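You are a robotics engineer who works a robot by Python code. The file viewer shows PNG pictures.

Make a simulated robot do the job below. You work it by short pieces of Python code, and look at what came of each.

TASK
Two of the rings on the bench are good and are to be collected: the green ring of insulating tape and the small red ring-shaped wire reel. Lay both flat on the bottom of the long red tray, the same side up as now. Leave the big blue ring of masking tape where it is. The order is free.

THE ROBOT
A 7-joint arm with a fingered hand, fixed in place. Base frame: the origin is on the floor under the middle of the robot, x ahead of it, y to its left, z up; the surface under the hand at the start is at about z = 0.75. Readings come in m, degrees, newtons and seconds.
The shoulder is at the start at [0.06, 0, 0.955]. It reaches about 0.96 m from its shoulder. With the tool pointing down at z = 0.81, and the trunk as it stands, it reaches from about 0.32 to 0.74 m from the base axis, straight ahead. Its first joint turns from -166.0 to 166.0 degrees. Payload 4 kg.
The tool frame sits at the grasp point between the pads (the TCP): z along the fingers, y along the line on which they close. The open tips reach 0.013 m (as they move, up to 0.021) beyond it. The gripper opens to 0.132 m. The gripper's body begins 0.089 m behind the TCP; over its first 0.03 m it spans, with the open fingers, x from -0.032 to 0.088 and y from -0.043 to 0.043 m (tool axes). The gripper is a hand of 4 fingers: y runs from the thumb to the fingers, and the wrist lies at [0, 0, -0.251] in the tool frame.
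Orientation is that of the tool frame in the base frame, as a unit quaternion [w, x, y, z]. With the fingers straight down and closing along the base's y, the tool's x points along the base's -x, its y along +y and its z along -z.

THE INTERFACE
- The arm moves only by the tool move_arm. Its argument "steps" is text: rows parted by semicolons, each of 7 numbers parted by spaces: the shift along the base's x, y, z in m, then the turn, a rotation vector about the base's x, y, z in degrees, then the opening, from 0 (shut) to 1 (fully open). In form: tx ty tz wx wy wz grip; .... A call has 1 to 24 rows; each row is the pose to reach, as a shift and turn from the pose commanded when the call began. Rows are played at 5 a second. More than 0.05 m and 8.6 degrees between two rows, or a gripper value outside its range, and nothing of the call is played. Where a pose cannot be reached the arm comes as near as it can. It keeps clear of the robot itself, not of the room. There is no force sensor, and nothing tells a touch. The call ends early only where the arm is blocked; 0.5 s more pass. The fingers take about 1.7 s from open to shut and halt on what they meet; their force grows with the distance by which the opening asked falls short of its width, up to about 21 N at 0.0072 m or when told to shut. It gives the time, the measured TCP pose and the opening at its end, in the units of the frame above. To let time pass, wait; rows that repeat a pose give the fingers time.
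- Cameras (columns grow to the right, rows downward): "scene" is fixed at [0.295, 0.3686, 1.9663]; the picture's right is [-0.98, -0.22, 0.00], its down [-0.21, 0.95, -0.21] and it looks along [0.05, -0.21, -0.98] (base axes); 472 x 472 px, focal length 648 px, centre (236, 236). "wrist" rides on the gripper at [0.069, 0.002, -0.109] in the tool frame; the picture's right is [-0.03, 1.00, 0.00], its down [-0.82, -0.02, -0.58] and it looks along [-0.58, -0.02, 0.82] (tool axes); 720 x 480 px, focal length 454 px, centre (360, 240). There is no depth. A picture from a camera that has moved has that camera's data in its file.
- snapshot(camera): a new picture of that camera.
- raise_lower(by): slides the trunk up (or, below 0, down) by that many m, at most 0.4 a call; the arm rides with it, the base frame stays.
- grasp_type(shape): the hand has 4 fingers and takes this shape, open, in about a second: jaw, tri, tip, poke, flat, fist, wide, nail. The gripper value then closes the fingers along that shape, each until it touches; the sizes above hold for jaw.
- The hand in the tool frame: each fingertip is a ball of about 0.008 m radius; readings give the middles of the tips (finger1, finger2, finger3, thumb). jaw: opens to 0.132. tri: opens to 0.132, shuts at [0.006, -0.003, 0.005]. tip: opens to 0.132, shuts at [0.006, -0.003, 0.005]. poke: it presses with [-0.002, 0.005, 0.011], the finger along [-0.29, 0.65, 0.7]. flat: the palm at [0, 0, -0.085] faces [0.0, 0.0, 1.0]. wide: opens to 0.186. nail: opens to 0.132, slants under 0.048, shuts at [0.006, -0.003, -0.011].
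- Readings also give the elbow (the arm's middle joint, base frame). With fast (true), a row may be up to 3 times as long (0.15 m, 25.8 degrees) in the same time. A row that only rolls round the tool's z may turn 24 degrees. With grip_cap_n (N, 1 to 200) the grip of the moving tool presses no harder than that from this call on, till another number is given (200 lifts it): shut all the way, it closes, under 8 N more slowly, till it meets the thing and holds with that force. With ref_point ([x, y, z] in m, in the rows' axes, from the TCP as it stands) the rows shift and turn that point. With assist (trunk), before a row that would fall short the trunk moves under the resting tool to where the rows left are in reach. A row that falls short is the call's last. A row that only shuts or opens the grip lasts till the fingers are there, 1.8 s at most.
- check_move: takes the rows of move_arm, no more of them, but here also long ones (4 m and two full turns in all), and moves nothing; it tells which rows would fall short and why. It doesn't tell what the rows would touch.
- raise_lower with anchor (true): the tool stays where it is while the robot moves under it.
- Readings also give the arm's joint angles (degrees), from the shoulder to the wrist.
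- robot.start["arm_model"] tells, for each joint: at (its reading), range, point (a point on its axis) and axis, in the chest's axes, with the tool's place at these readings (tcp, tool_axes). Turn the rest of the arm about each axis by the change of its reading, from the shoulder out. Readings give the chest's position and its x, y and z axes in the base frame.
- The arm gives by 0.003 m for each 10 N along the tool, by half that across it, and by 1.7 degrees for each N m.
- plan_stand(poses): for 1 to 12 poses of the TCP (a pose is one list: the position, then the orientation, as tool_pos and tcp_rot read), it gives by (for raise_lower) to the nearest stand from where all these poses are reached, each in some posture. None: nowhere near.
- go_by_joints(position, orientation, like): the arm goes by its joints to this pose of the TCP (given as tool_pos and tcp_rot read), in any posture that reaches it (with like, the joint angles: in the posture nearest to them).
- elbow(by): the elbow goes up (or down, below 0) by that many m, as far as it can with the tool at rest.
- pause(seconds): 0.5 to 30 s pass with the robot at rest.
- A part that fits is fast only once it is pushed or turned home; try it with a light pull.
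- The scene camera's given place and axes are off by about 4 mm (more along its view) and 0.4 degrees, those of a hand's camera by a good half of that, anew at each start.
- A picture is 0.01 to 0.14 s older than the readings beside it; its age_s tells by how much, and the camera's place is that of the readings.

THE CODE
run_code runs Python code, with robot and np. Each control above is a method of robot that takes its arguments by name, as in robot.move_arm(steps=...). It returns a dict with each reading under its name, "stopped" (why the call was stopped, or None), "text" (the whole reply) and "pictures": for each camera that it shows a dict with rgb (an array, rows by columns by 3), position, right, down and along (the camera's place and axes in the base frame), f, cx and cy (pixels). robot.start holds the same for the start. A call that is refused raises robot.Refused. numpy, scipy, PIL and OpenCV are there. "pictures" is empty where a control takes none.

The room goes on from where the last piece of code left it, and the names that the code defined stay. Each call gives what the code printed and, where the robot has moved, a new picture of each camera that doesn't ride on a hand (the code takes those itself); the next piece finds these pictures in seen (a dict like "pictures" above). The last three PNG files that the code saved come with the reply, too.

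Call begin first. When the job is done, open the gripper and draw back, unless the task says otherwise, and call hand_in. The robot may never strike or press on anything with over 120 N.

Request:
begin()

```text
The code runs in /workdir/runs/start0.
time_s: 0.0
tool_pos: [0.4778, 0.1021, 0.9723]
tcp_rot: [0.0, 0.001, 1.0, 0.0]
gripper_width: 0.1319
shape: jaw
fingertips: [[0.0173, 0.0746, 0.0053], [-0.0177, 0.0734, 0.0049], [-0.0184, -0.0738, 0.0051], [0.0173, -0.0734, 0.0049]]
joint angles: [-14.6, 11.3, -1.0, 100.2, 0.2, 68.5, -76.4]
elbow: [0.1658, 0.0263, 1.3117]
trunk travel left (down, up): [-0.4, 0.19]
chest position: [0.0008, -0.0008, 0.9549]
chest axes: [[1.0, -0.0002, -0.0002], [0.0002, 1.0, -0.0001], [0.0002, 0.0001, 1.0]]
at 0 s; pictures: scene
```

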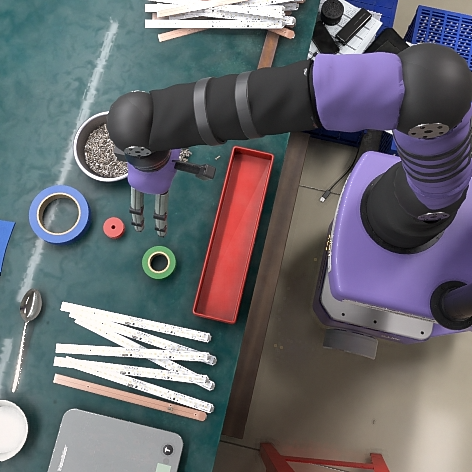

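```python
from PIL import Image
import cv2
print({k:v for k,v in robot.start.items() if k not in('pictures','text')})
s=robot.snapshot(camera='scene'); w=robot.snapshot(camera='wrist')
S=s['pictures']['scene']; W=w['pictures']['wrist']
for P in (S,W): print({k:v for k,v in P.items() if k!='rgb'})
Image.fromarray(W['rgb']).save('w.png')
Image.fromarray(S['rgb']).crop((20,110,290,340)).resize((1080,920),Image.BICUBIC).save('s.png')
```

```text
{'stopped': None, 'time_s': 0.0, 'tool_pos': [0.4778, 0.1021, 0.9723], 'tcp_rot': [0.0, 0.001, 1.0, 0.0], 'gripper_width': 0.1319, 'shape': 'jaw', 'fingertips': [[0.0173, 0.0746, 0.0053], [-0.0177, 0.0734, 0.0049], [-0.0184, -0.0738, 0.0051], [0.0173, -0.0734, 0.0049]], 'joint angles': [-14.6, 11.3, -1.0, 100.2, 0.2, 68.5, -76.4], 'elbow': [0.1658, 0.0263, 1.3117], 'trunk travel left (down, up)': [-0.4, 0.19], 'chest position': [0.0008, -0.0008, 0.9549], 'chest axes': [[1.0, -0.0002, -0.0002], [0.0002, 1.0, -0.0001], [0.0002, 0.0001, 1.0]], 'arm_model': {'at': [-14.62, 11.27, -1.01, 100.23, 0.2, 68.5, -76.42], 'range': [[-164.0, 164.0], [-84.0, 118.0], [-147.0, 147.0], [2.0, 147.0], [-164.0, 164.0], [-115.0, 115.0], [-172.0, 172.0]], 'point': [[0.0599, 0.0, -0.1654], [0.0598, -0.0001, 0.0002], [0.0808, 0.0054, 0.109], [0.1655, 0.0268, 0.3554], [0.2744, 0.0532, 0.3515], [0.4777, 0.1023, 0.2692], [0.4777, 0.1022, 0.1992]], 'axis': [[0.0002, 0.0001, -1.0], [-0.2525, 0.9676, 0.0], [0.189, 0.0493, 0.9807], [-0.2358, 0.9718, -0.0034], [0.9045, 0.2182, -0.3664], [-0.2346, 0.9721, -0.0002], [0.0002, -0.0002, -1.0]], 'slides': [False, False, False, False, False, False, False], 'tcp': [0.4777, 0.1022, 0.0179], 'tool_axes': [[-1.0, 0.0003, -0.0002], [0.0003, 1.0, -0.0002], [0.0002, -0.0002, -1.0]]}}
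{'position': array([0.295 , 0.3686, 1.9663]), 'right': array([-0.9758, -0.2188,  0.    ]), 'down': array([-0.2139,  0.9537, -0.2112]), 'along': array([ 0.0462, -0.2061, -0.9774]), 'f': 648.4, 'cx': 236.0, 'cy': 236.0, 'age_s': 0.044}
{'position': array([0.4101, 0.1056, 1.0803]), 'right': array([ 2.600e-02,  9.997e-01, -1.000e-04]), 'down': array([ 0.8165, -0.0212,  0.5769]), 'along': array([ 0.5767, -0.0151, -0.8169]), 'f': 453.6, 'cx': 360.0, 'cy': 240.0, 'age_s': 0.03}
at 0 s; pictures: w.png, s.png
```

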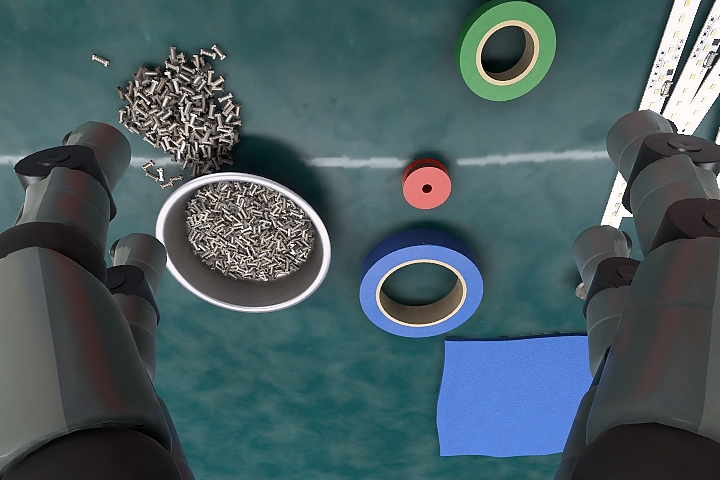

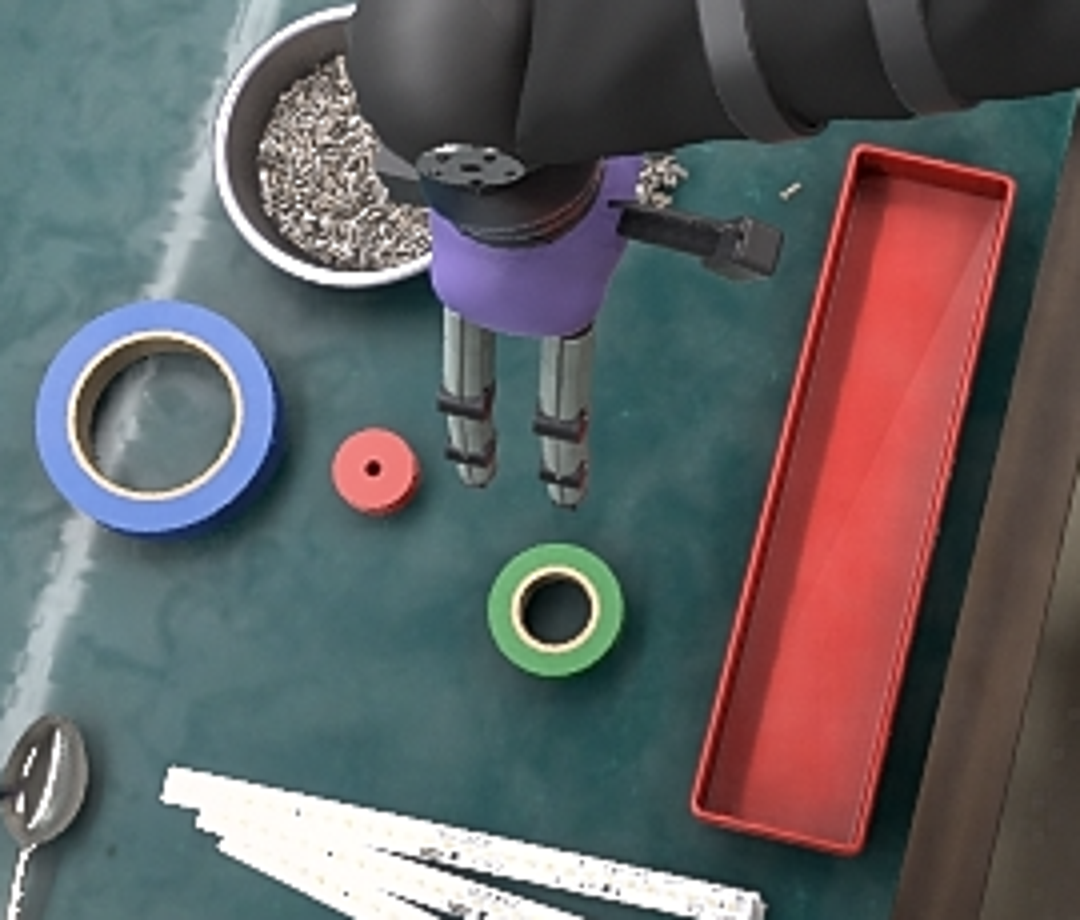

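```python
from scipy.spatial.transform import Rotation as Rot
def ray(P,u,v):
    d=P['along']+P['right']*(u-P['cx'])/P['f']+P['down']*(v-P['cy'])/P['f']; return d/np.linalg.norm(d)
def onz(P,u,v,z):
    d=ray(P,u,v); return P['position']+d*(z-P['position'][2])/d[2]
def proj(P,p):
    q=np.array(p)-P['position']; return np.array([P['cx']+P['f']*(q@P['right'])/(q@P['along']),P['cy']+P['f']*(q@P['down'])/(q@P['along'])])
def tri(obs):
    A=np.zeros((3,3));b=np.zeros(3)
    for P,u,v in obs:
        d=ray(P,u,v);M=np.eye(3)-np.outer(d,d);A+=M;b+=M@P['position']
    p=np.linalg.solve(A,b); return p,[np.round(proj(P,p)-[u,v],1) for P,u,v in obs]
np.set_printoptions(precision=4,suppress=True)
sc=lambda u,v:(20+u/4,110+v/4)
print('red',tri([(S,*sc(374,468)),(W,427,188)]))
print('green',tri([(S,*sc(555,609)),(W,508,51)]))
print('blue',tri([(S,*sc(156,415)),(W,421,293)]))
for z in (.75,.78,.80):
    print(z,[onz(S,*sc(*c),z)[:2] for c in [(855,145),(1016,178),(860,857),(692,815)]])
print([onz(S,*sc(*c),.77) for c in [(488,609),(623,609),(332,468),(417,468)]])
```

```text
red (array([0.5798, 0.1517, 0.7744]), [array([0.3, 0.5]), array([-1. ,  1.1])])
green (array([0.4807, 0.1978, 0.7756]), [array([ 0., -0.]), array([-0.,  0.])])
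blue (array([0.6859, 0.1511, 0.7764]), [array([0.4, 1.2]), array([-2.2,  1.6])])
0.75 [array([ 0.3966, -0.0641]), array([ 0.3153, -0.0648]), array([0.3175, 0.2768]), array([0.3984, 0.2749])]
0.78 [array([ 0.3941, -0.0535]), array([ 0.3148, -0.0541]), array([0.3169, 0.279 ]), array([0.3959, 0.2772])]
0.8 [array([ 0.3924, -0.0464]), array([ 0.3145, -0.047 ]), array([0.3166, 0.2805]), array([0.3942, 0.2788])]
[array([0.5122, 0.2039, 0.77  ]), array([0.4506, 0.19  , 0.77  ]), array([0.6011, 0.1544, 0.77  ]), array([0.5618, 0.1456, 0.77  ])]
at 0 s; pictures: none, as the robot has not moved
```

```python
def q2R(q): return Rot.from_quat([q[1],q[2],q[3],q[0]])
R0=q2R([0,0,1,0])
cmd={'p':np.array(robot.start['tool_pos']),'R':q2R(robot.start['tcp_rot']),'g':1.0}
def ori(yaw=0,pitch=0,roll=0): return Rot.from_euler('z',yaw,degrees=True)*Rot.from_euler('y',pitch,degrees=True)*Rot.from_euler('x',roll,degrees=True)*R0
def rows(p,R,g,step,astep,hold):
    dp=np.array(p)-cmd['p']; rv=(R*cmd['R'].inv()).as_rotvec(degrees=True)
    n=int(max(1,np.ceil(np.linalg.norm(dp)/step),np.ceil(np.linalg.norm(rv)/astep)))
    fr=[(i+1)/n for i in range(n)]+[1]*hold
    assert len(fr)<=24,len(fr)
    return '; '.join(' '.join('%.5f'%x for x in [*(dp*f),*(rv*f),g]) for f in fr)
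def show(r):
    print('t',r['time_s'],'pos',r['tool_pos'],'rot',r['tcp_rot'],'w',r['gripper_width'],'stop',r['stopped'],'J',r['joint angles'])
def go(p=None,R=None,g=None,step=.025,astep=5,hold=0,**kw):
    global last
    p=cmd['p'] if p is None else np.array(p,float); R=cmd['R'] if R is None else R; g=cmd['g'] if g is None else g
    r=robot.move_arm(steps=rows(p,R,g,step,astep,hold),**kw)
    cmd.update(p=p.copy(),R=R,g=g); last=r; show(r)
    if r['stopped']: print(r['text'])
    return r
def chk(p,R):
    print(robot.check_move(steps=rows(p,R,cmd['g'],.05,8,0))['text'])
views={}
def snap(name,cam='wrist',scale=1):
    r=robot.snapshot(camera=cam); P=r['pictures'][cam]; P=dict(P); P['tool_pos']=np.array(r.get('tool_pos',cmd['p'])); P['tcp_rot']=r.get('tcp_rot'); views[name]=P
    im=Image.fromarray(P['rgb'])
    if scale!=1: im=im.resize((int(im.width*scale),int(im.height*scale)),Image.BICUBIC)
    im.save(name+'.png'); return P
views['w0']=W; views['s0']=S
chk([.40,.11,.95],ori(0,30))
r=go([.40,.11,.95],ori(0,30))
print(r['text'])
P=snap('w1',scale=2)
```

```text
every row is in reach
fingertips at the last pose, as now bent (base frame): [[0.382, 0.184, 0.955], [0.413, 0.184, 0.937], [0.413, 0.036, 0.937], [0.382, 0.036, 0.955]]
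t 1.9 pos [0.4001, 0.1102, 0.9497] rot [-0.258, -0.001, 0.966, 0.0] w 0.1319 stop None J [-12.8, 21.0, 0.5, 96.3, 6.5, 91.9, -78.2]
time_s: 1.9
tool_pos: [0.4001, 0.1102, 0.9497]
tcp_rot: [-0.258, -0.001, 0.966, 0.0]
gripper_width: 0.1319
shape: jaw
fingertips: [[0.0173, 0.0746, 0.0053], [-0.0177, 0.0734, 0.0049], [-0.0184, -0.0738, 0.0051], [0.0173, -0.0734, 0.0049]]
joint angles: [-12.8, 21.0, 0.5, 96.3, 6.5, 91.9, -78.2]
elbow: [0.2232, 0.0377, 1.2894]
joints allow a turn about the tool's z of: [300.0, -100.0]
trunk travel left (down, up): [-0.4, 0.19]
chest position: [0.0007, -0.0008, 0.9549]
chest axes: [[1.0, -0.0002, -0.0001], [0.0002, 1.0, -0.0001], [0.0001, 0.0001, 1.0]]
at 2 s; pictures: scene, w1.png
```

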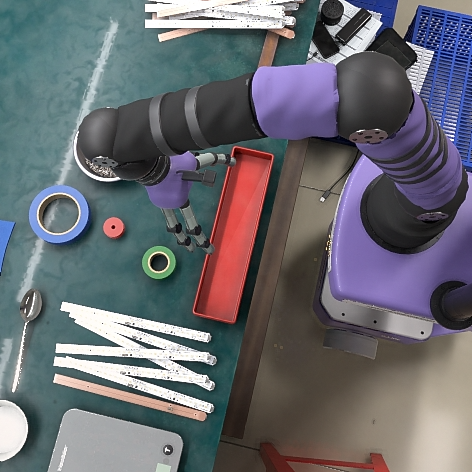

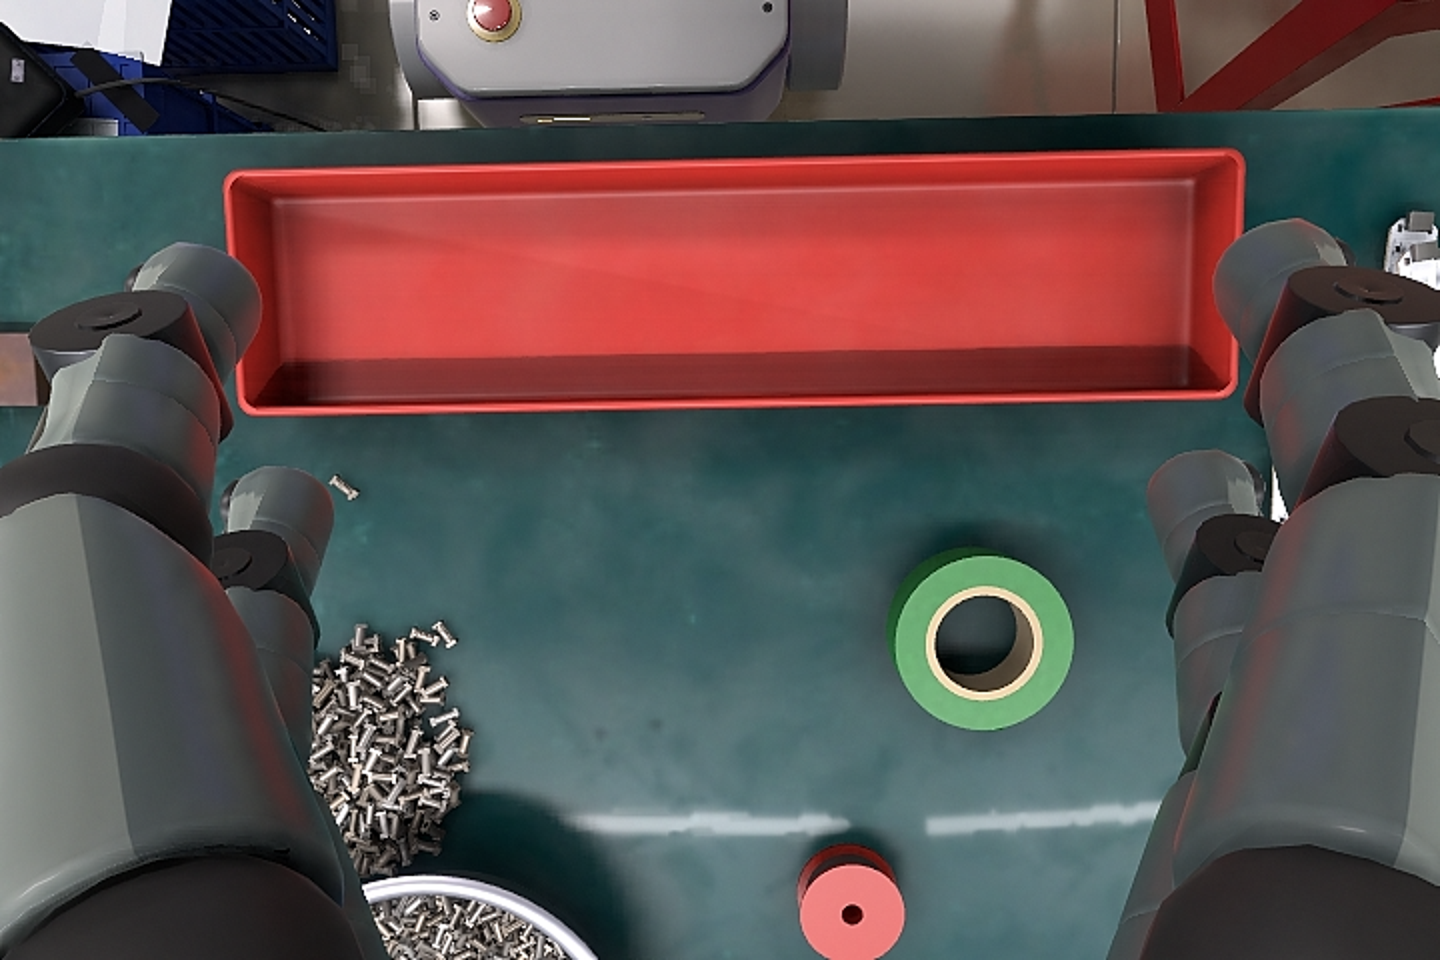

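```python
go([.33,.16,.92],ori(0,30)); snap('w2',scale=2)
go([.49,.17,.90],ori(0,30)); snap('w3',scale=2)
```

```text
t 3.2 pos [0.3307, 0.1604, 0.921] rot [-0.257, -0.001, 0.966, -0.001] w 0.1319 stop None J [-18.5, 15.8, 4.3, 109.9, 10.1, 82.3, -71.0]
t 5.1 pos [0.4909, 0.1709, 0.9004] rot [-0.259, -0.001, 0.966, 0.0] w 0.1319 stop None J [-15.0, 39.5, 3.4, 74.3, 6.9, 94.9, -73.0]
at 5 s; pictures: scene, w2.png, w3.png
```

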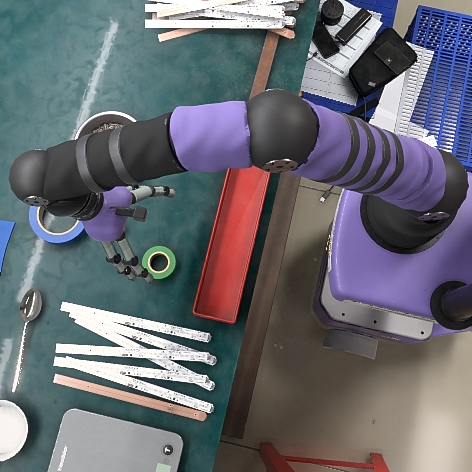

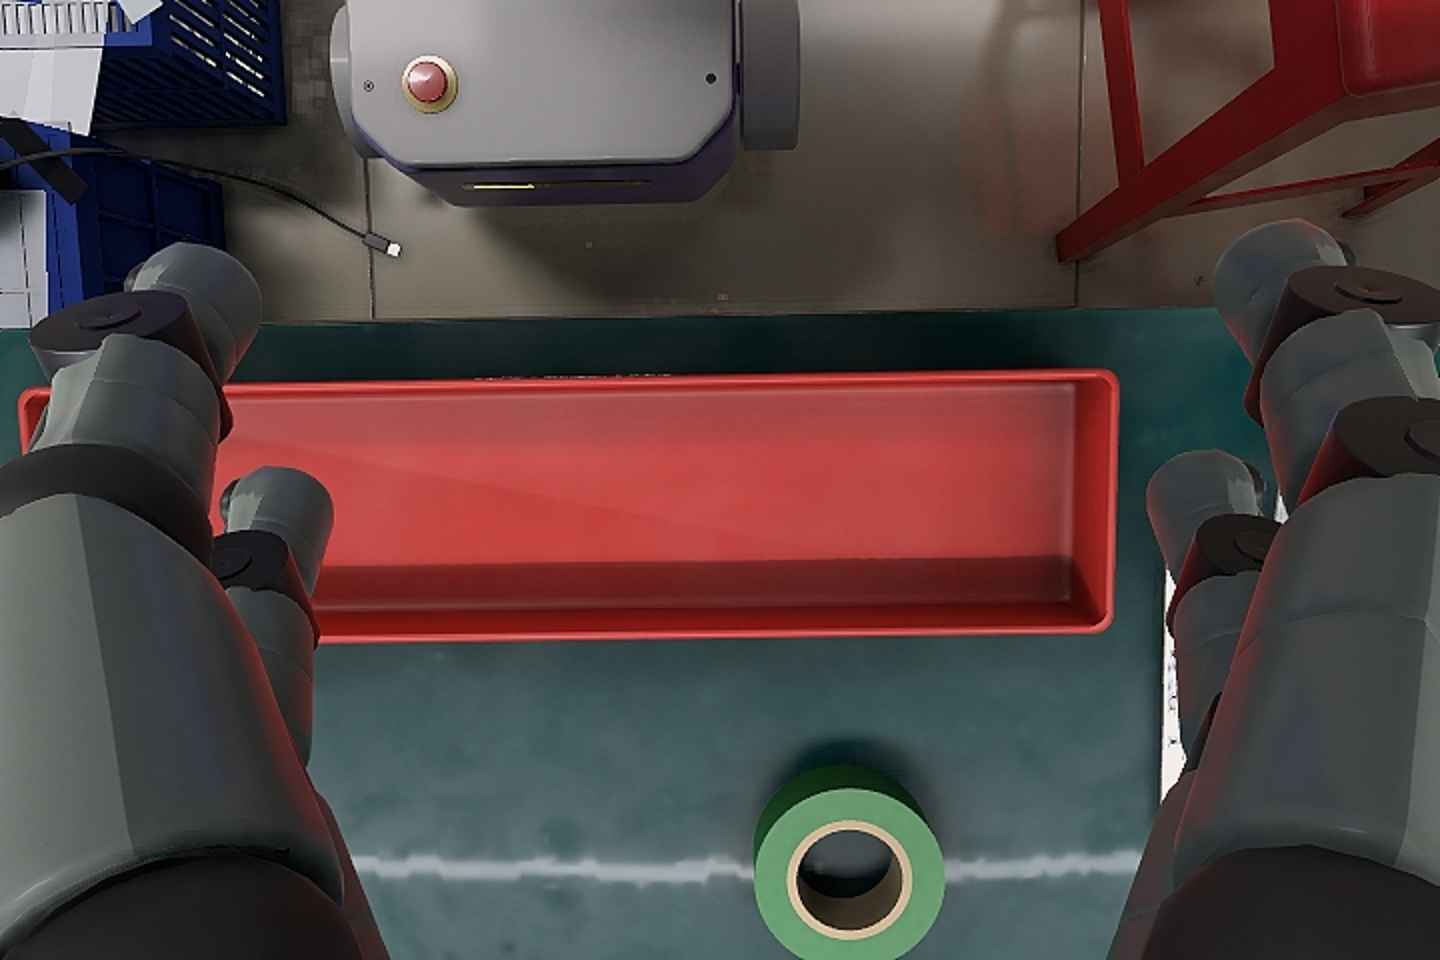

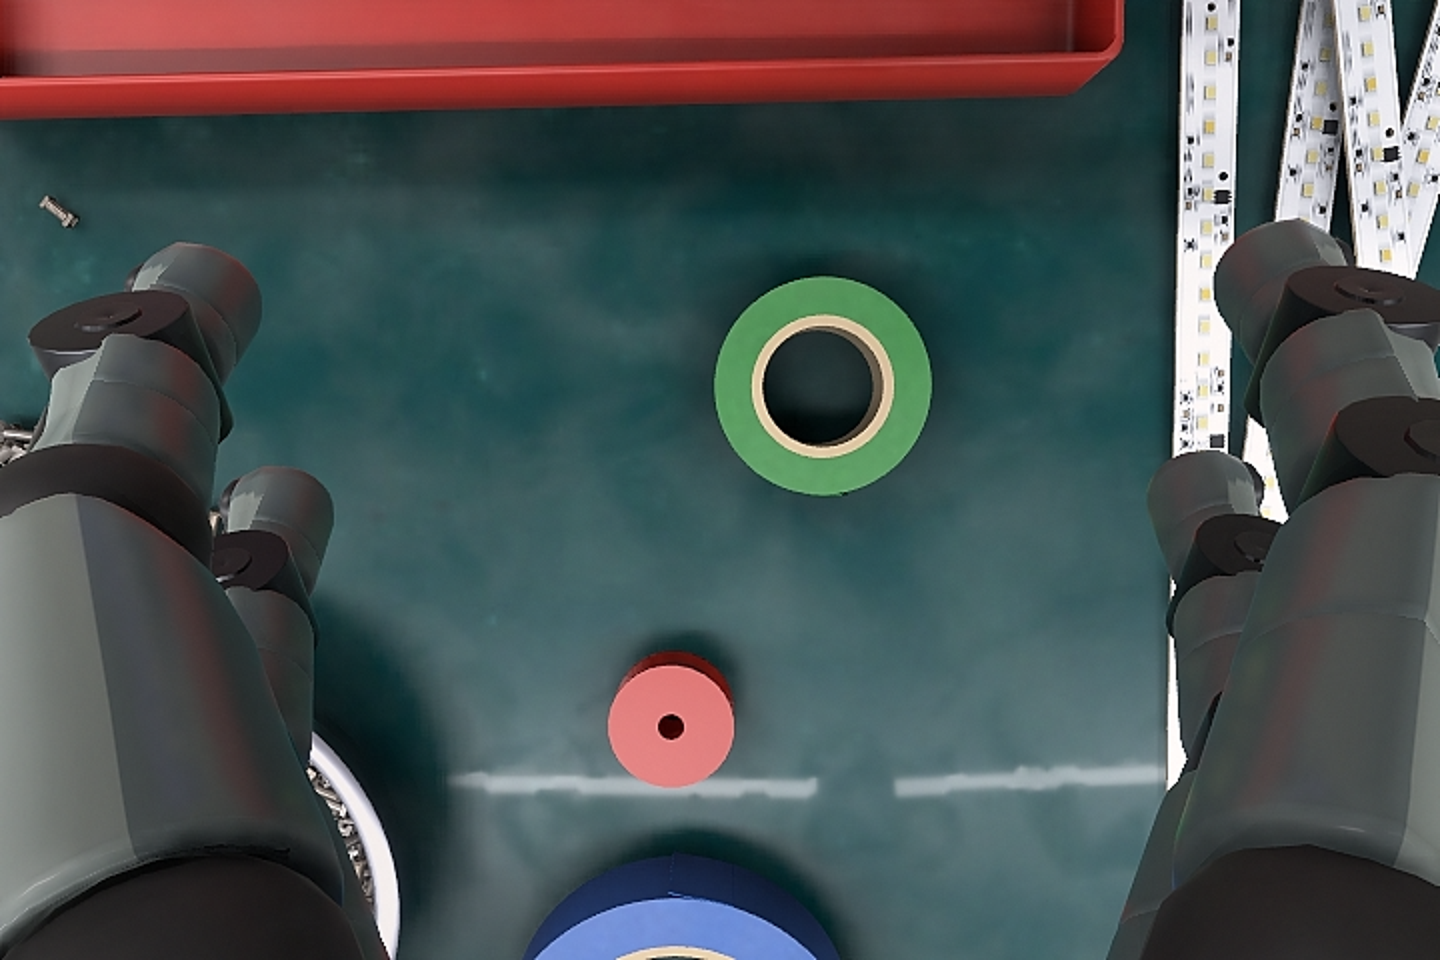

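```python
V=views
def T(name,*o):
    p,e=tri([(V[n],u/(1 if n in('w0','s0') else 2),v/(1 if n in('w0','s0') else 2)) for n,u,v in o]); print(name,p,e); return p
G=T('green',('w0',508,51),('w1',984,643),('w2',850,880),('w3',823,386))
Rd=T('red',('w0',427,188),('w1',852,914),('w3',671,727))
T('screw',('w0',100,60),('w1',344,488),('w3',59,211))
T('mark',('w1',490,696),('w3',490,621)) if 0 else None
T('rim +y +x',('w1',1231,394),('w2',1106,627),('w3',1115,52))
T('rim +y -x',('w1',1240,154),('w2',1113,375))
T('rim -y -x',('w1',229,177),('w2',25,394))
T('bot +y -x',('w1',1192,181),('w2',1073,385))
T('bot +y +x',('w1',1187,386),('w2',1068,600))
for z in (.785,.79):
  print(z,[onz(V['w1'],u/2,v/2,z) for u,v in [(229,177),(1240,154),(1231,394),(243,410)]])
for z in (.752,):
  print(z,[onz(V['w1'],u/2,v/2,z) for u,v in [(277,202),(1192,181),(1187,386),(284,402)]])
print('green d',np.linalg.norm(onz(V['w3'],714/2,386/2,G[2])-onz(V['w3'],932/2,386/2,G[2])))
print('red d',np.linalg.norm(onz(V['w3'],608/2,727/2,Rd[2])-onz(V['w3'],735/2,727/2,Rd[2])))
Image.fromarray(V['w0']['rgb']).crop((380,135,480,225)).resize((1000,900),Image.BICUBIC).save('a.png')
Image.fromarray(V['w1']['rgb']).crop((380,400,480,480)).resize((1000,800),Image.BICUBIC).save('b.png')
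```

```text
green [0.4833 0.1984 0.7677] [array([-2.9,  1.3]), array([ 1.2, -1.2]), array([0.5, 0.8]), array([ 1. , -0.7])]
red [0.5829 0.152  0.7679] [array([-1.8,  0.7]), array([1.6, 0.1]), array([ 0.5, -1. ])]
screw [0.4408 0.0004 0.8336] [array([ 45.5, -56.3]), array([-5.9, 39.5]), array([-67.7,  -5.3])]
rim +y +x [0.398  0.2746 0.7788] [array([ 0.3, -1.7]), array([0.1, 1.1]), array([-0.4,  1.1])]
rim +y -x [0.3217 0.2773 0.7741] [array([-0.3, -0.1]), array([0.3, 0.1])]
rim -y -x [ 0.3204 -0.054   0.7719] [array([-0.1, -0. ]), array([0.1, 0.1])]
bot +y -x [0.3244 0.2749 0.7484] [array([-0.1, -0. ]), array([0.2, 0.1])]
bot +y +x [0.3961 0.2744 0.7491] [array([-0.6, -0.2]), array([0.6, 0.3])]
0.785 [array([ 0.3237, -0.0469,  0.785 ]), array([0.3244, 0.2716, 0.785 ]), array([0.3991, 0.2711, 0.785 ]), array([ 0.3975, -0.0476,  0.785 ])]
0.79 [array([ 0.3249, -0.0442,  0.79  ]), array([0.3257, 0.2689, 0.79  ]), array([0.399 , 0.2684, 0.79  ]), array([ 0.3975, -0.0449,  0.79  ])]
0.752 [array([ 0.3246, -0.0482,  0.752 ]), array([0.3252, 0.2733, 0.752 ]), array([0.3963, 0.2734, 0.752 ]), array([ 0.3951, -0.0504,  0.752 ])]
green d 0.0624346257031779
red d 0.037782071665835464
at 5 s; pictures: a.png, b.png
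```

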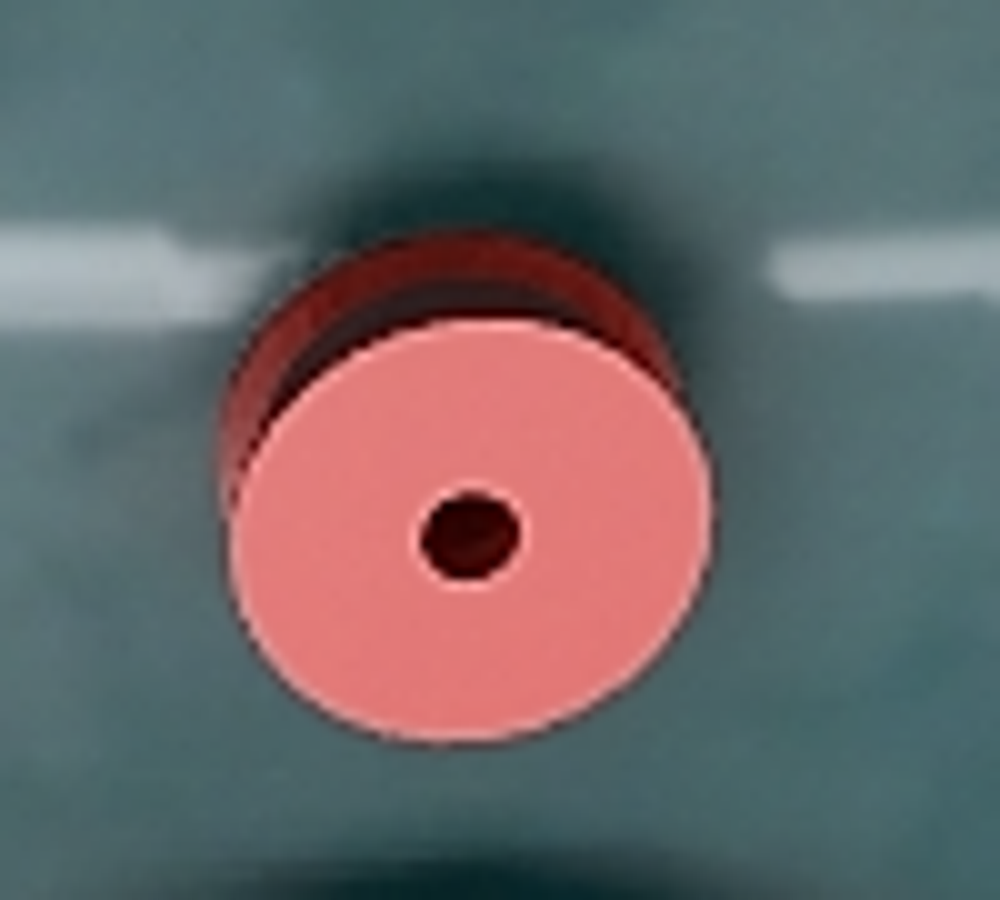

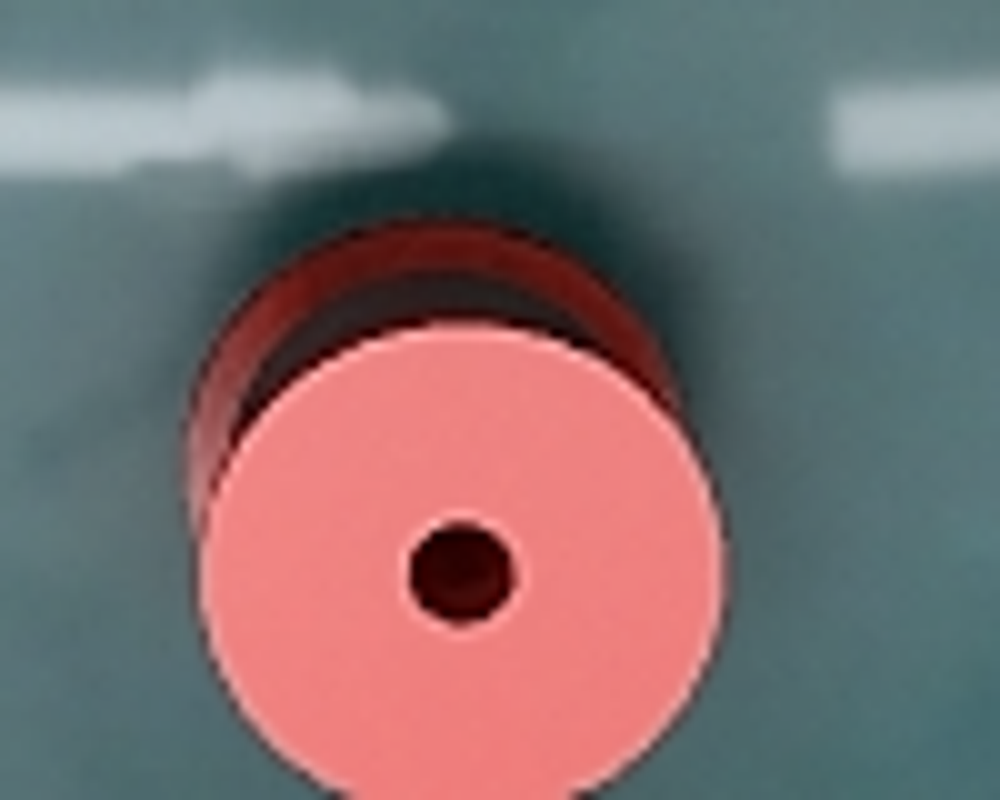

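```python
T('screw',('w1',344,488),('w3',59,211))
go([.483,.198,.86],ori(0,0))
for g in (.8,.65,.55,.45,.4,.3,.2,.65):
    r=go(g=g); print(g,r['fingertips'])
    if g==.4: snap('w4a',scale=1)
snap('w4',scale=2)
```

```text
screw [ 0.4264 -0.0299  0.7526] [array([ 0.4, -0.3]), array([-0.5,  0.4])]
t 6.8 pos [0.4826, 0.1985, 0.8599] rot [-0.001, 0.0, 1.0, 0.001] w 0.1319 stop None J [-25.2, 23.2, -0.1, 103.6, 0.2, 53.2, -65.1]
t 8.2 pos [0.4828, 0.1985, 0.8595] rot [-0.002, 0.0, 1.0, 0.001] w 0.1023 stop None J [-25.2, 23.3, -0.1, 103.6, 0.2, 53.2, -65.1]
0.8 [[0.0176, 0.0581, 0.0053], [-0.0182, 0.0582, 0.006], [-0.0186, -0.0589, 0.0056], [0.0185, -0.0601, 0.006]]
t 9.7 pos [0.4828, 0.1985, 0.8595] rot [-0.002, 0.0, 1.0, 0.001] w 0.0833 stop None J [-25.2, 23.3, -0.1, 103.6, 0.2, 53.2, -65.1]
0.65 [[0.0185, 0.0491, 0.0051], [-0.0186, 0.0501, 0.0048], [-0.0171, -0.0497, 0.0052], [0.0182, -0.0503, 0.0066]]
t 11.0 pos [0.4828, 0.1985, 0.8595] rot [-0.002, 0.0, 1.0, 0.001] w 0.0711 stop None J [-25.2, 23.3, -0.1, 103.6, 0.2, 53.2, -65.1]
0.55 [[0.018, 0.0442, 0.0063], [-0.0178, 0.0442, 0.0052], [-0.0182, -0.0442, 0.0048], [0.0184, -0.0445, 0.0058]]
t 12.1 pos [0.4828, 0.1985, 0.8595] rot [-0.002, 0.0, 1.0, 0.001] w 0.0588 stop None J [-25.2, 23.3, -0.1, 103.6, 0.2, 53.2, -65.1]
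0.45 [[0.0176, 0.0371, 0.0061], [-0.0183, 0.0372, 0.0059], [-0.0183, -0.0366, 0.0067], [0.0178, -0.0382, 0.005]]
t 13.0 pos [0.4828, 0.1985, 0.8595] rot [-0.002, 0.0, 1.0, 0.001] w 0.0507 stop None J [-25.2, 23.3, -0.1, 103.6, 0.2, 53.2, -65.1]
0.4 [[0.0177, 0.0338, 0.0066], [-0.0176, 0.0338, 0.0054], [-0.0182, -0.0342, 0.0055], [0.0182, -0.0338, 0.0061]]
t 13.9 pos [0.4828, 0.1985, 0.8595] rot [-0.002, 0.0, 1.0, 0.001] w 0.038 stop None J [-25.2, 23.3, -0.1, 103.6, 0.2, 53.2, -65.1]
0.3 [[0.0175, 0.028, 0.005], [-0.0183, 0.0281, 0.0057], [-0.0171, -0.0261, 0.0061], [0.0184, -0.0279, 0.0064]]
t 14.9 pos [0.4828, 0.1985, 0.8595] rot [-0.002, 0.0, 1.0, 0.001] w 0.0258 stop None J [-25.2, 23.3, -0.1, 103.6, 0.2, 53.2, -65.1]
0.2 [[0.0189, 0.0202, 0.0051], [-0.0185, 0.0196, 0.0054], [-0.018, -0.02, 0.0054], [0.0176, -0.0217, 0.0052]]
t 16.1 pos [0.4828, 0.1985, 0.8595] rot [-0.002, 0.0, 1.0, 0.001] w 0.0832 stop None J [-25.2, 23.3, -0.1, 103.6, 0.2, 53.2, -65.1]
0.65 [[0.0187, 0.0503, 0.0056], [-0.0188, 0.0506, 0.0061], [-0.0186, -0.0506, 0.006], [0.0181, -0.0493, 0.005]]
at 16 s; pictures: scene, w4a.png, w4.png
```

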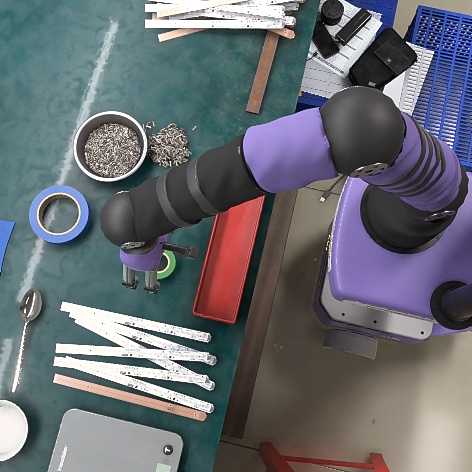

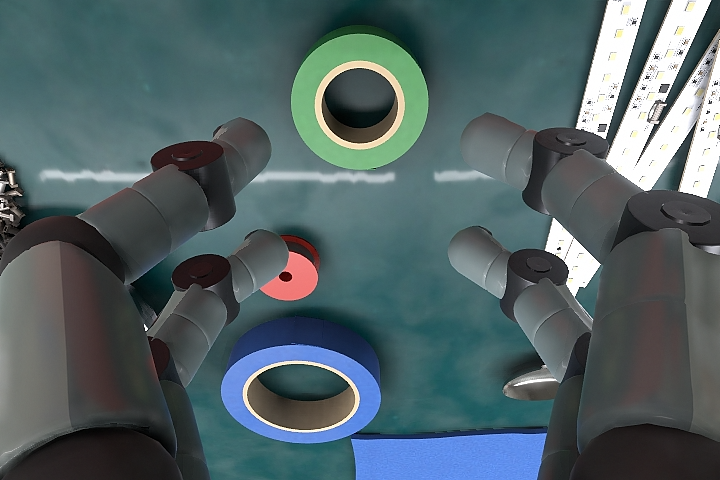

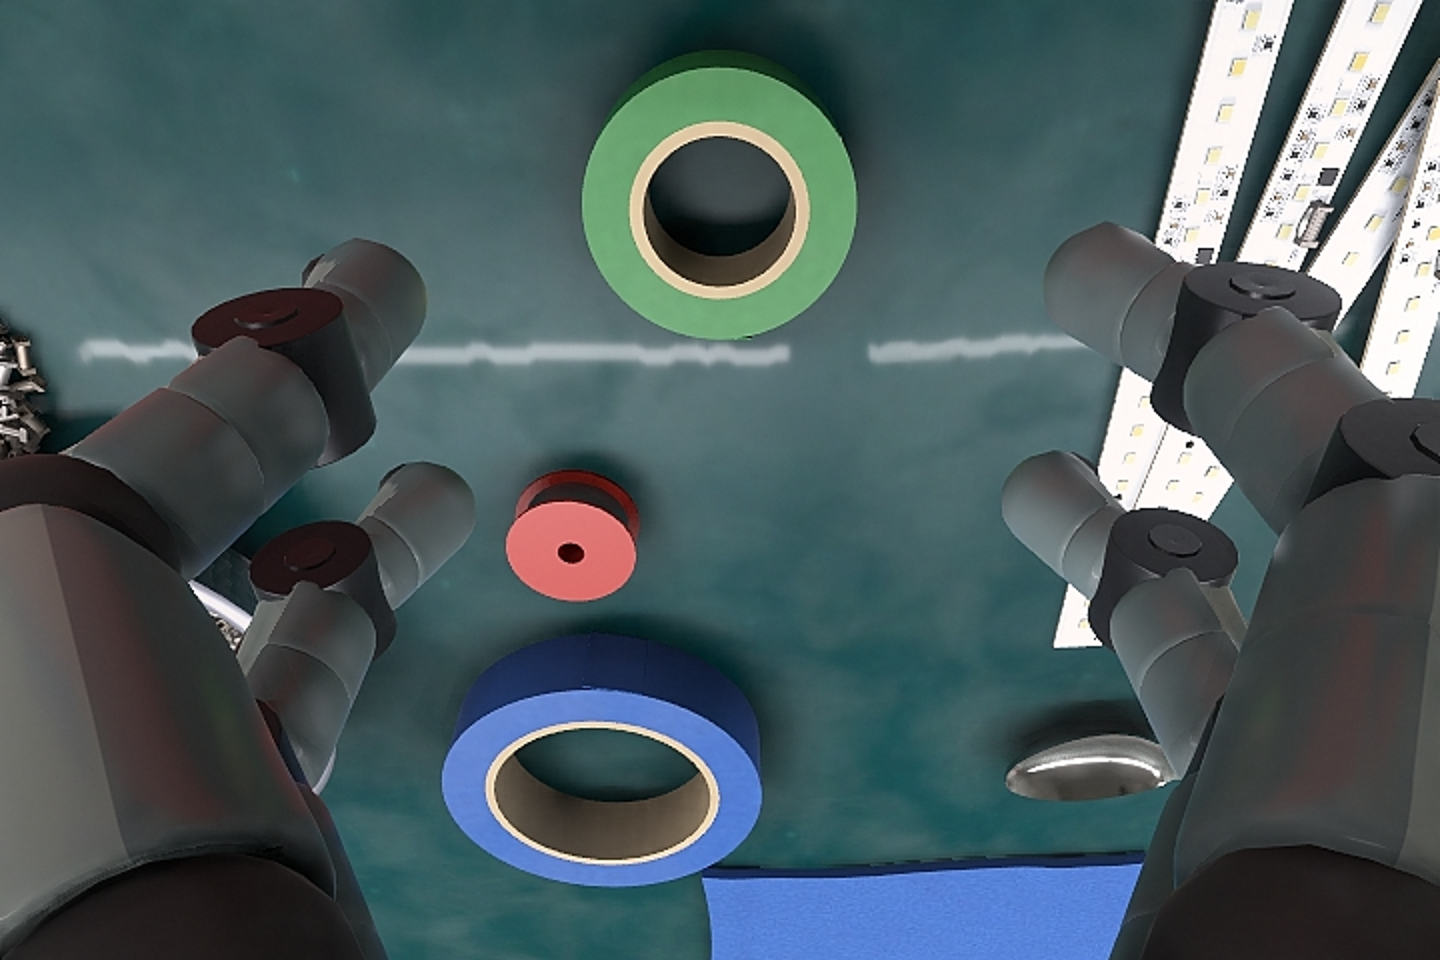

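```python
from scipy.optimize import least_squares
def contour_pts(P,seed,kind):
    im=cv2.resize(P['rgb'],None,fx=4,fy=4,interpolation=cv2.INTER_CUBIC).astype(int)
    r,g,b=im[...,0],im[...,1],im[...,2]
    if kind=='cream': m=(r>155)&(r>b+20)&(g>130)&(r-g<60)&(r>=g-10)
    if kind=='red': m=(r>165)&(r-g>55)&(g>75)
    m=m.astype(np.uint8)
    cs,_=cv2.findContours(m,cv2.RETR_EXTERNAL,cv2.CHAIN_APPROX_NONE)
    cs=[c for c in cs if cv2.pointPolygonTest(cv2.convexHull(c),(seed[0]*4.,seed[1]*4.),False)>0]
    c=max(cs,key=len)[:,0,:]
    c=c[(c[:,1]<1915)&(c[:,1]>3)]
    return (c[::max(1,len(c)//60)]+.5)/4
data=[]
for n in ['w0','w1','w2','w3','w4']:
    for k,(c,kind) in enumerate([(G,'cream'),(Rd,'red')]):
        s=proj(V[n],c)
        if 0<s[1]<478:
            try: data.append((n,k,contour_pts(V[n],s,kind)))
            except Exception as e: print(n,k,e)
pts=[[('w1',344,488),('w3',59,211)],[('w1',1231,394),('w2',1106,627),('w3',1115,52)],[('w1',1240,154),('w2',1113,375)],[('w1',229,177),('w2',25,394)],[('w1',1192,181),('w2',1073,385)],[('w1',1187,386),('w2',1068,600)]]
def corr(P,x):
    M=np.array([P['right'],P['down'],P['along']]).T; M2=M@Rot.from_rotvec(x[:3]).as_matrix()
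    Q=dict(P); Q.update(right=M2[:,0],down=M2[:,1],along=M2[:,2],position=P['position']+M@x[3:6]); return Q
def res(x):
    out=list(x[:3]/np.radians(.25))+list(x[3:6]/.002)
    C={n:corr(V[n],x) for n in ['w0','w1','w2','w3','w4']}
    for n,k,c in data:
        cx,cy,cz,rr=x[6+4*k:10+4*k]; P=C[n]
        d=P['along']+np.outer((c[:,0]-360)/P['f'],P['right'])+np.outer((c[:,1]-240)/P['f'],P['down'])
        t=(cz-P['position'][2])/d[:,2]; q=P['position']+d*t[:,None]
        out+=list((np.hypot(q[:,0]-cx,q[:,1]-cy)-rr)/t*P['f']/1.5)
    for o in pts:
        p,_=tri([(C[n],u/2,v/2) for n,u,v in o])
        for n,u,v in o: out+=list((proj(C[n],p)-[u/2,v/2])/1.)
    return np.array(out)
f=least_squares(res,np.r_[np.zeros(6),G,.02,Rd,.019],x_scale=.001,loss='soft_l1')
X=f.x; print(np.degrees(X[:3]),X[3:6],X[6:10],X[10:14],np.sqrt(np.mean(f.fun**2))*1.5)
for o in pts: print(tri([(corr(V[n],X),u/2,v/2) for n,u,v in o]))
def circ(c,r,n=120): 
    a=np.linspace(0,2*np.pi,n); return np.array(c)+r*np.c_[np.cos(a),np.sin(a),0*a]
def overlay(name,curves,out,scale=2,crop=None):
    P=corr(V[name],X); im=cv2.resize(P['rgb'],None,fx=scale,fy=scale,interpolation=cv2.INTER_CUBIC)
    for c in curves:
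        for p in c:
            u,v=proj(P,p)*scale; cv2.circle(im,(int(u),int(v)),1,(255,255,0),-1)
    if crop: im=im[int(crop[1]*scale):int(crop[3]*scale),int(crop[0]*scale):int(crop[2]*scale)]
    Image.fromarray(im).save(out)
G=X[6:9].copy();Rd=X[10:13].copy()
overlay('w4',[circ(G,.0312),circ([*G[:2],.75],.0312),circ(Rd,X[13],60),circ([*Rd[:2],.75],X[13],60)],'a.png',4,(230,10,450,320))
```

```text
[-0.2356 -0.1851 -0.527 ] [-0.0001 -0.0015 -0.0005] [0.4834 0.1978 0.7666 0.0203] [0.5842 0.1517 0.7655 0.0188] 0.7253767349948165
(array([ 0.4277, -0.0313,  0.7537]), [array([ 0.1, -0. ]), array([-0.1,  0.1])])
(array([0.3965, 0.2735, 0.7786]), [array([ 0.4, -1.3]), array([-1.3,  0.7]), array([1. , 0.8])])
(array([0.32  , 0.276 , 0.7733]), [array([0.4, 0.2]), array([-0.4, -0.2])])
(array([ 0.3218, -0.0557,  0.7728]), [array([0.2, 0.2]), array([-0.3, -0.2])])
(array([0.3228, 0.2735, 0.7475]), [array([0.5, 0.3]), array([-0.5, -0.3])])
(array([0.3946, 0.2735, 0.7488]), [array([0.1, 0.1]), array([-0.1, -0. ])])
at 16 s; pictures: a.png
```

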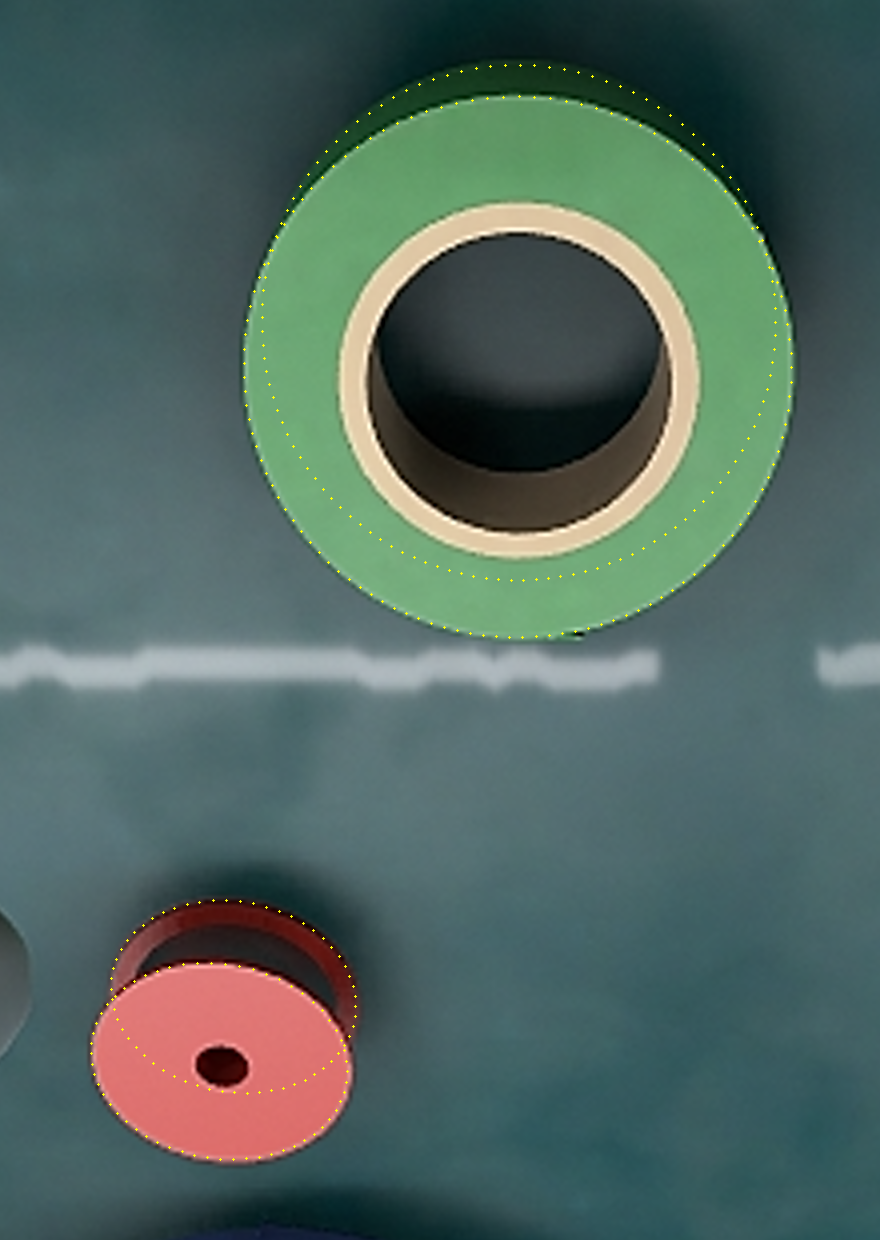

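```python
chk([.359,.185,.767],ori())
chk([.359,.07,.767],ori())
go([.4836,.1975,.79],step=.015)
go([.4836,.1975,.7665],step=.006,hold=1)
snap('w5',scale=2)
overlay('w5',[circ(G,.0312)],'a.png',2)
```

```text
every row is in reach
fingertips at the last pose, as now bent (base frame): [[0.341, 0.235, 0.761], [0.377, 0.235, 0.761], [0.377, 0.135, 0.761], [0.341, 0.135, 0.762]]
every row is in reach
fingertips at the last pose, as now bent (base frame): [[0.341, 0.12, 0.761], [0.377, 0.12, 0.761], [0.377, 0.02, 0.761], [0.341, 0.02, 0.762]]
t 17.5 pos [0.4836, 0.1977, 0.7898] rot [-0.002, 0.0, 1.0, 0.001] w 0.0832 stop None J [-24.7, 29.6, 0.3, 107.6, -0.1, 42.8, -65.0]
t 18.7 pos [0.483, 0.198, 0.7655] rot [-0.002, 0.0, 1.0, 0.001] w 0.0832 stop None J [-24.6, 32.1, 0.5, 108.5, -0.2, 39.4, -64.8]
at 19 s; pictures: scene, w5.png, a.png
```

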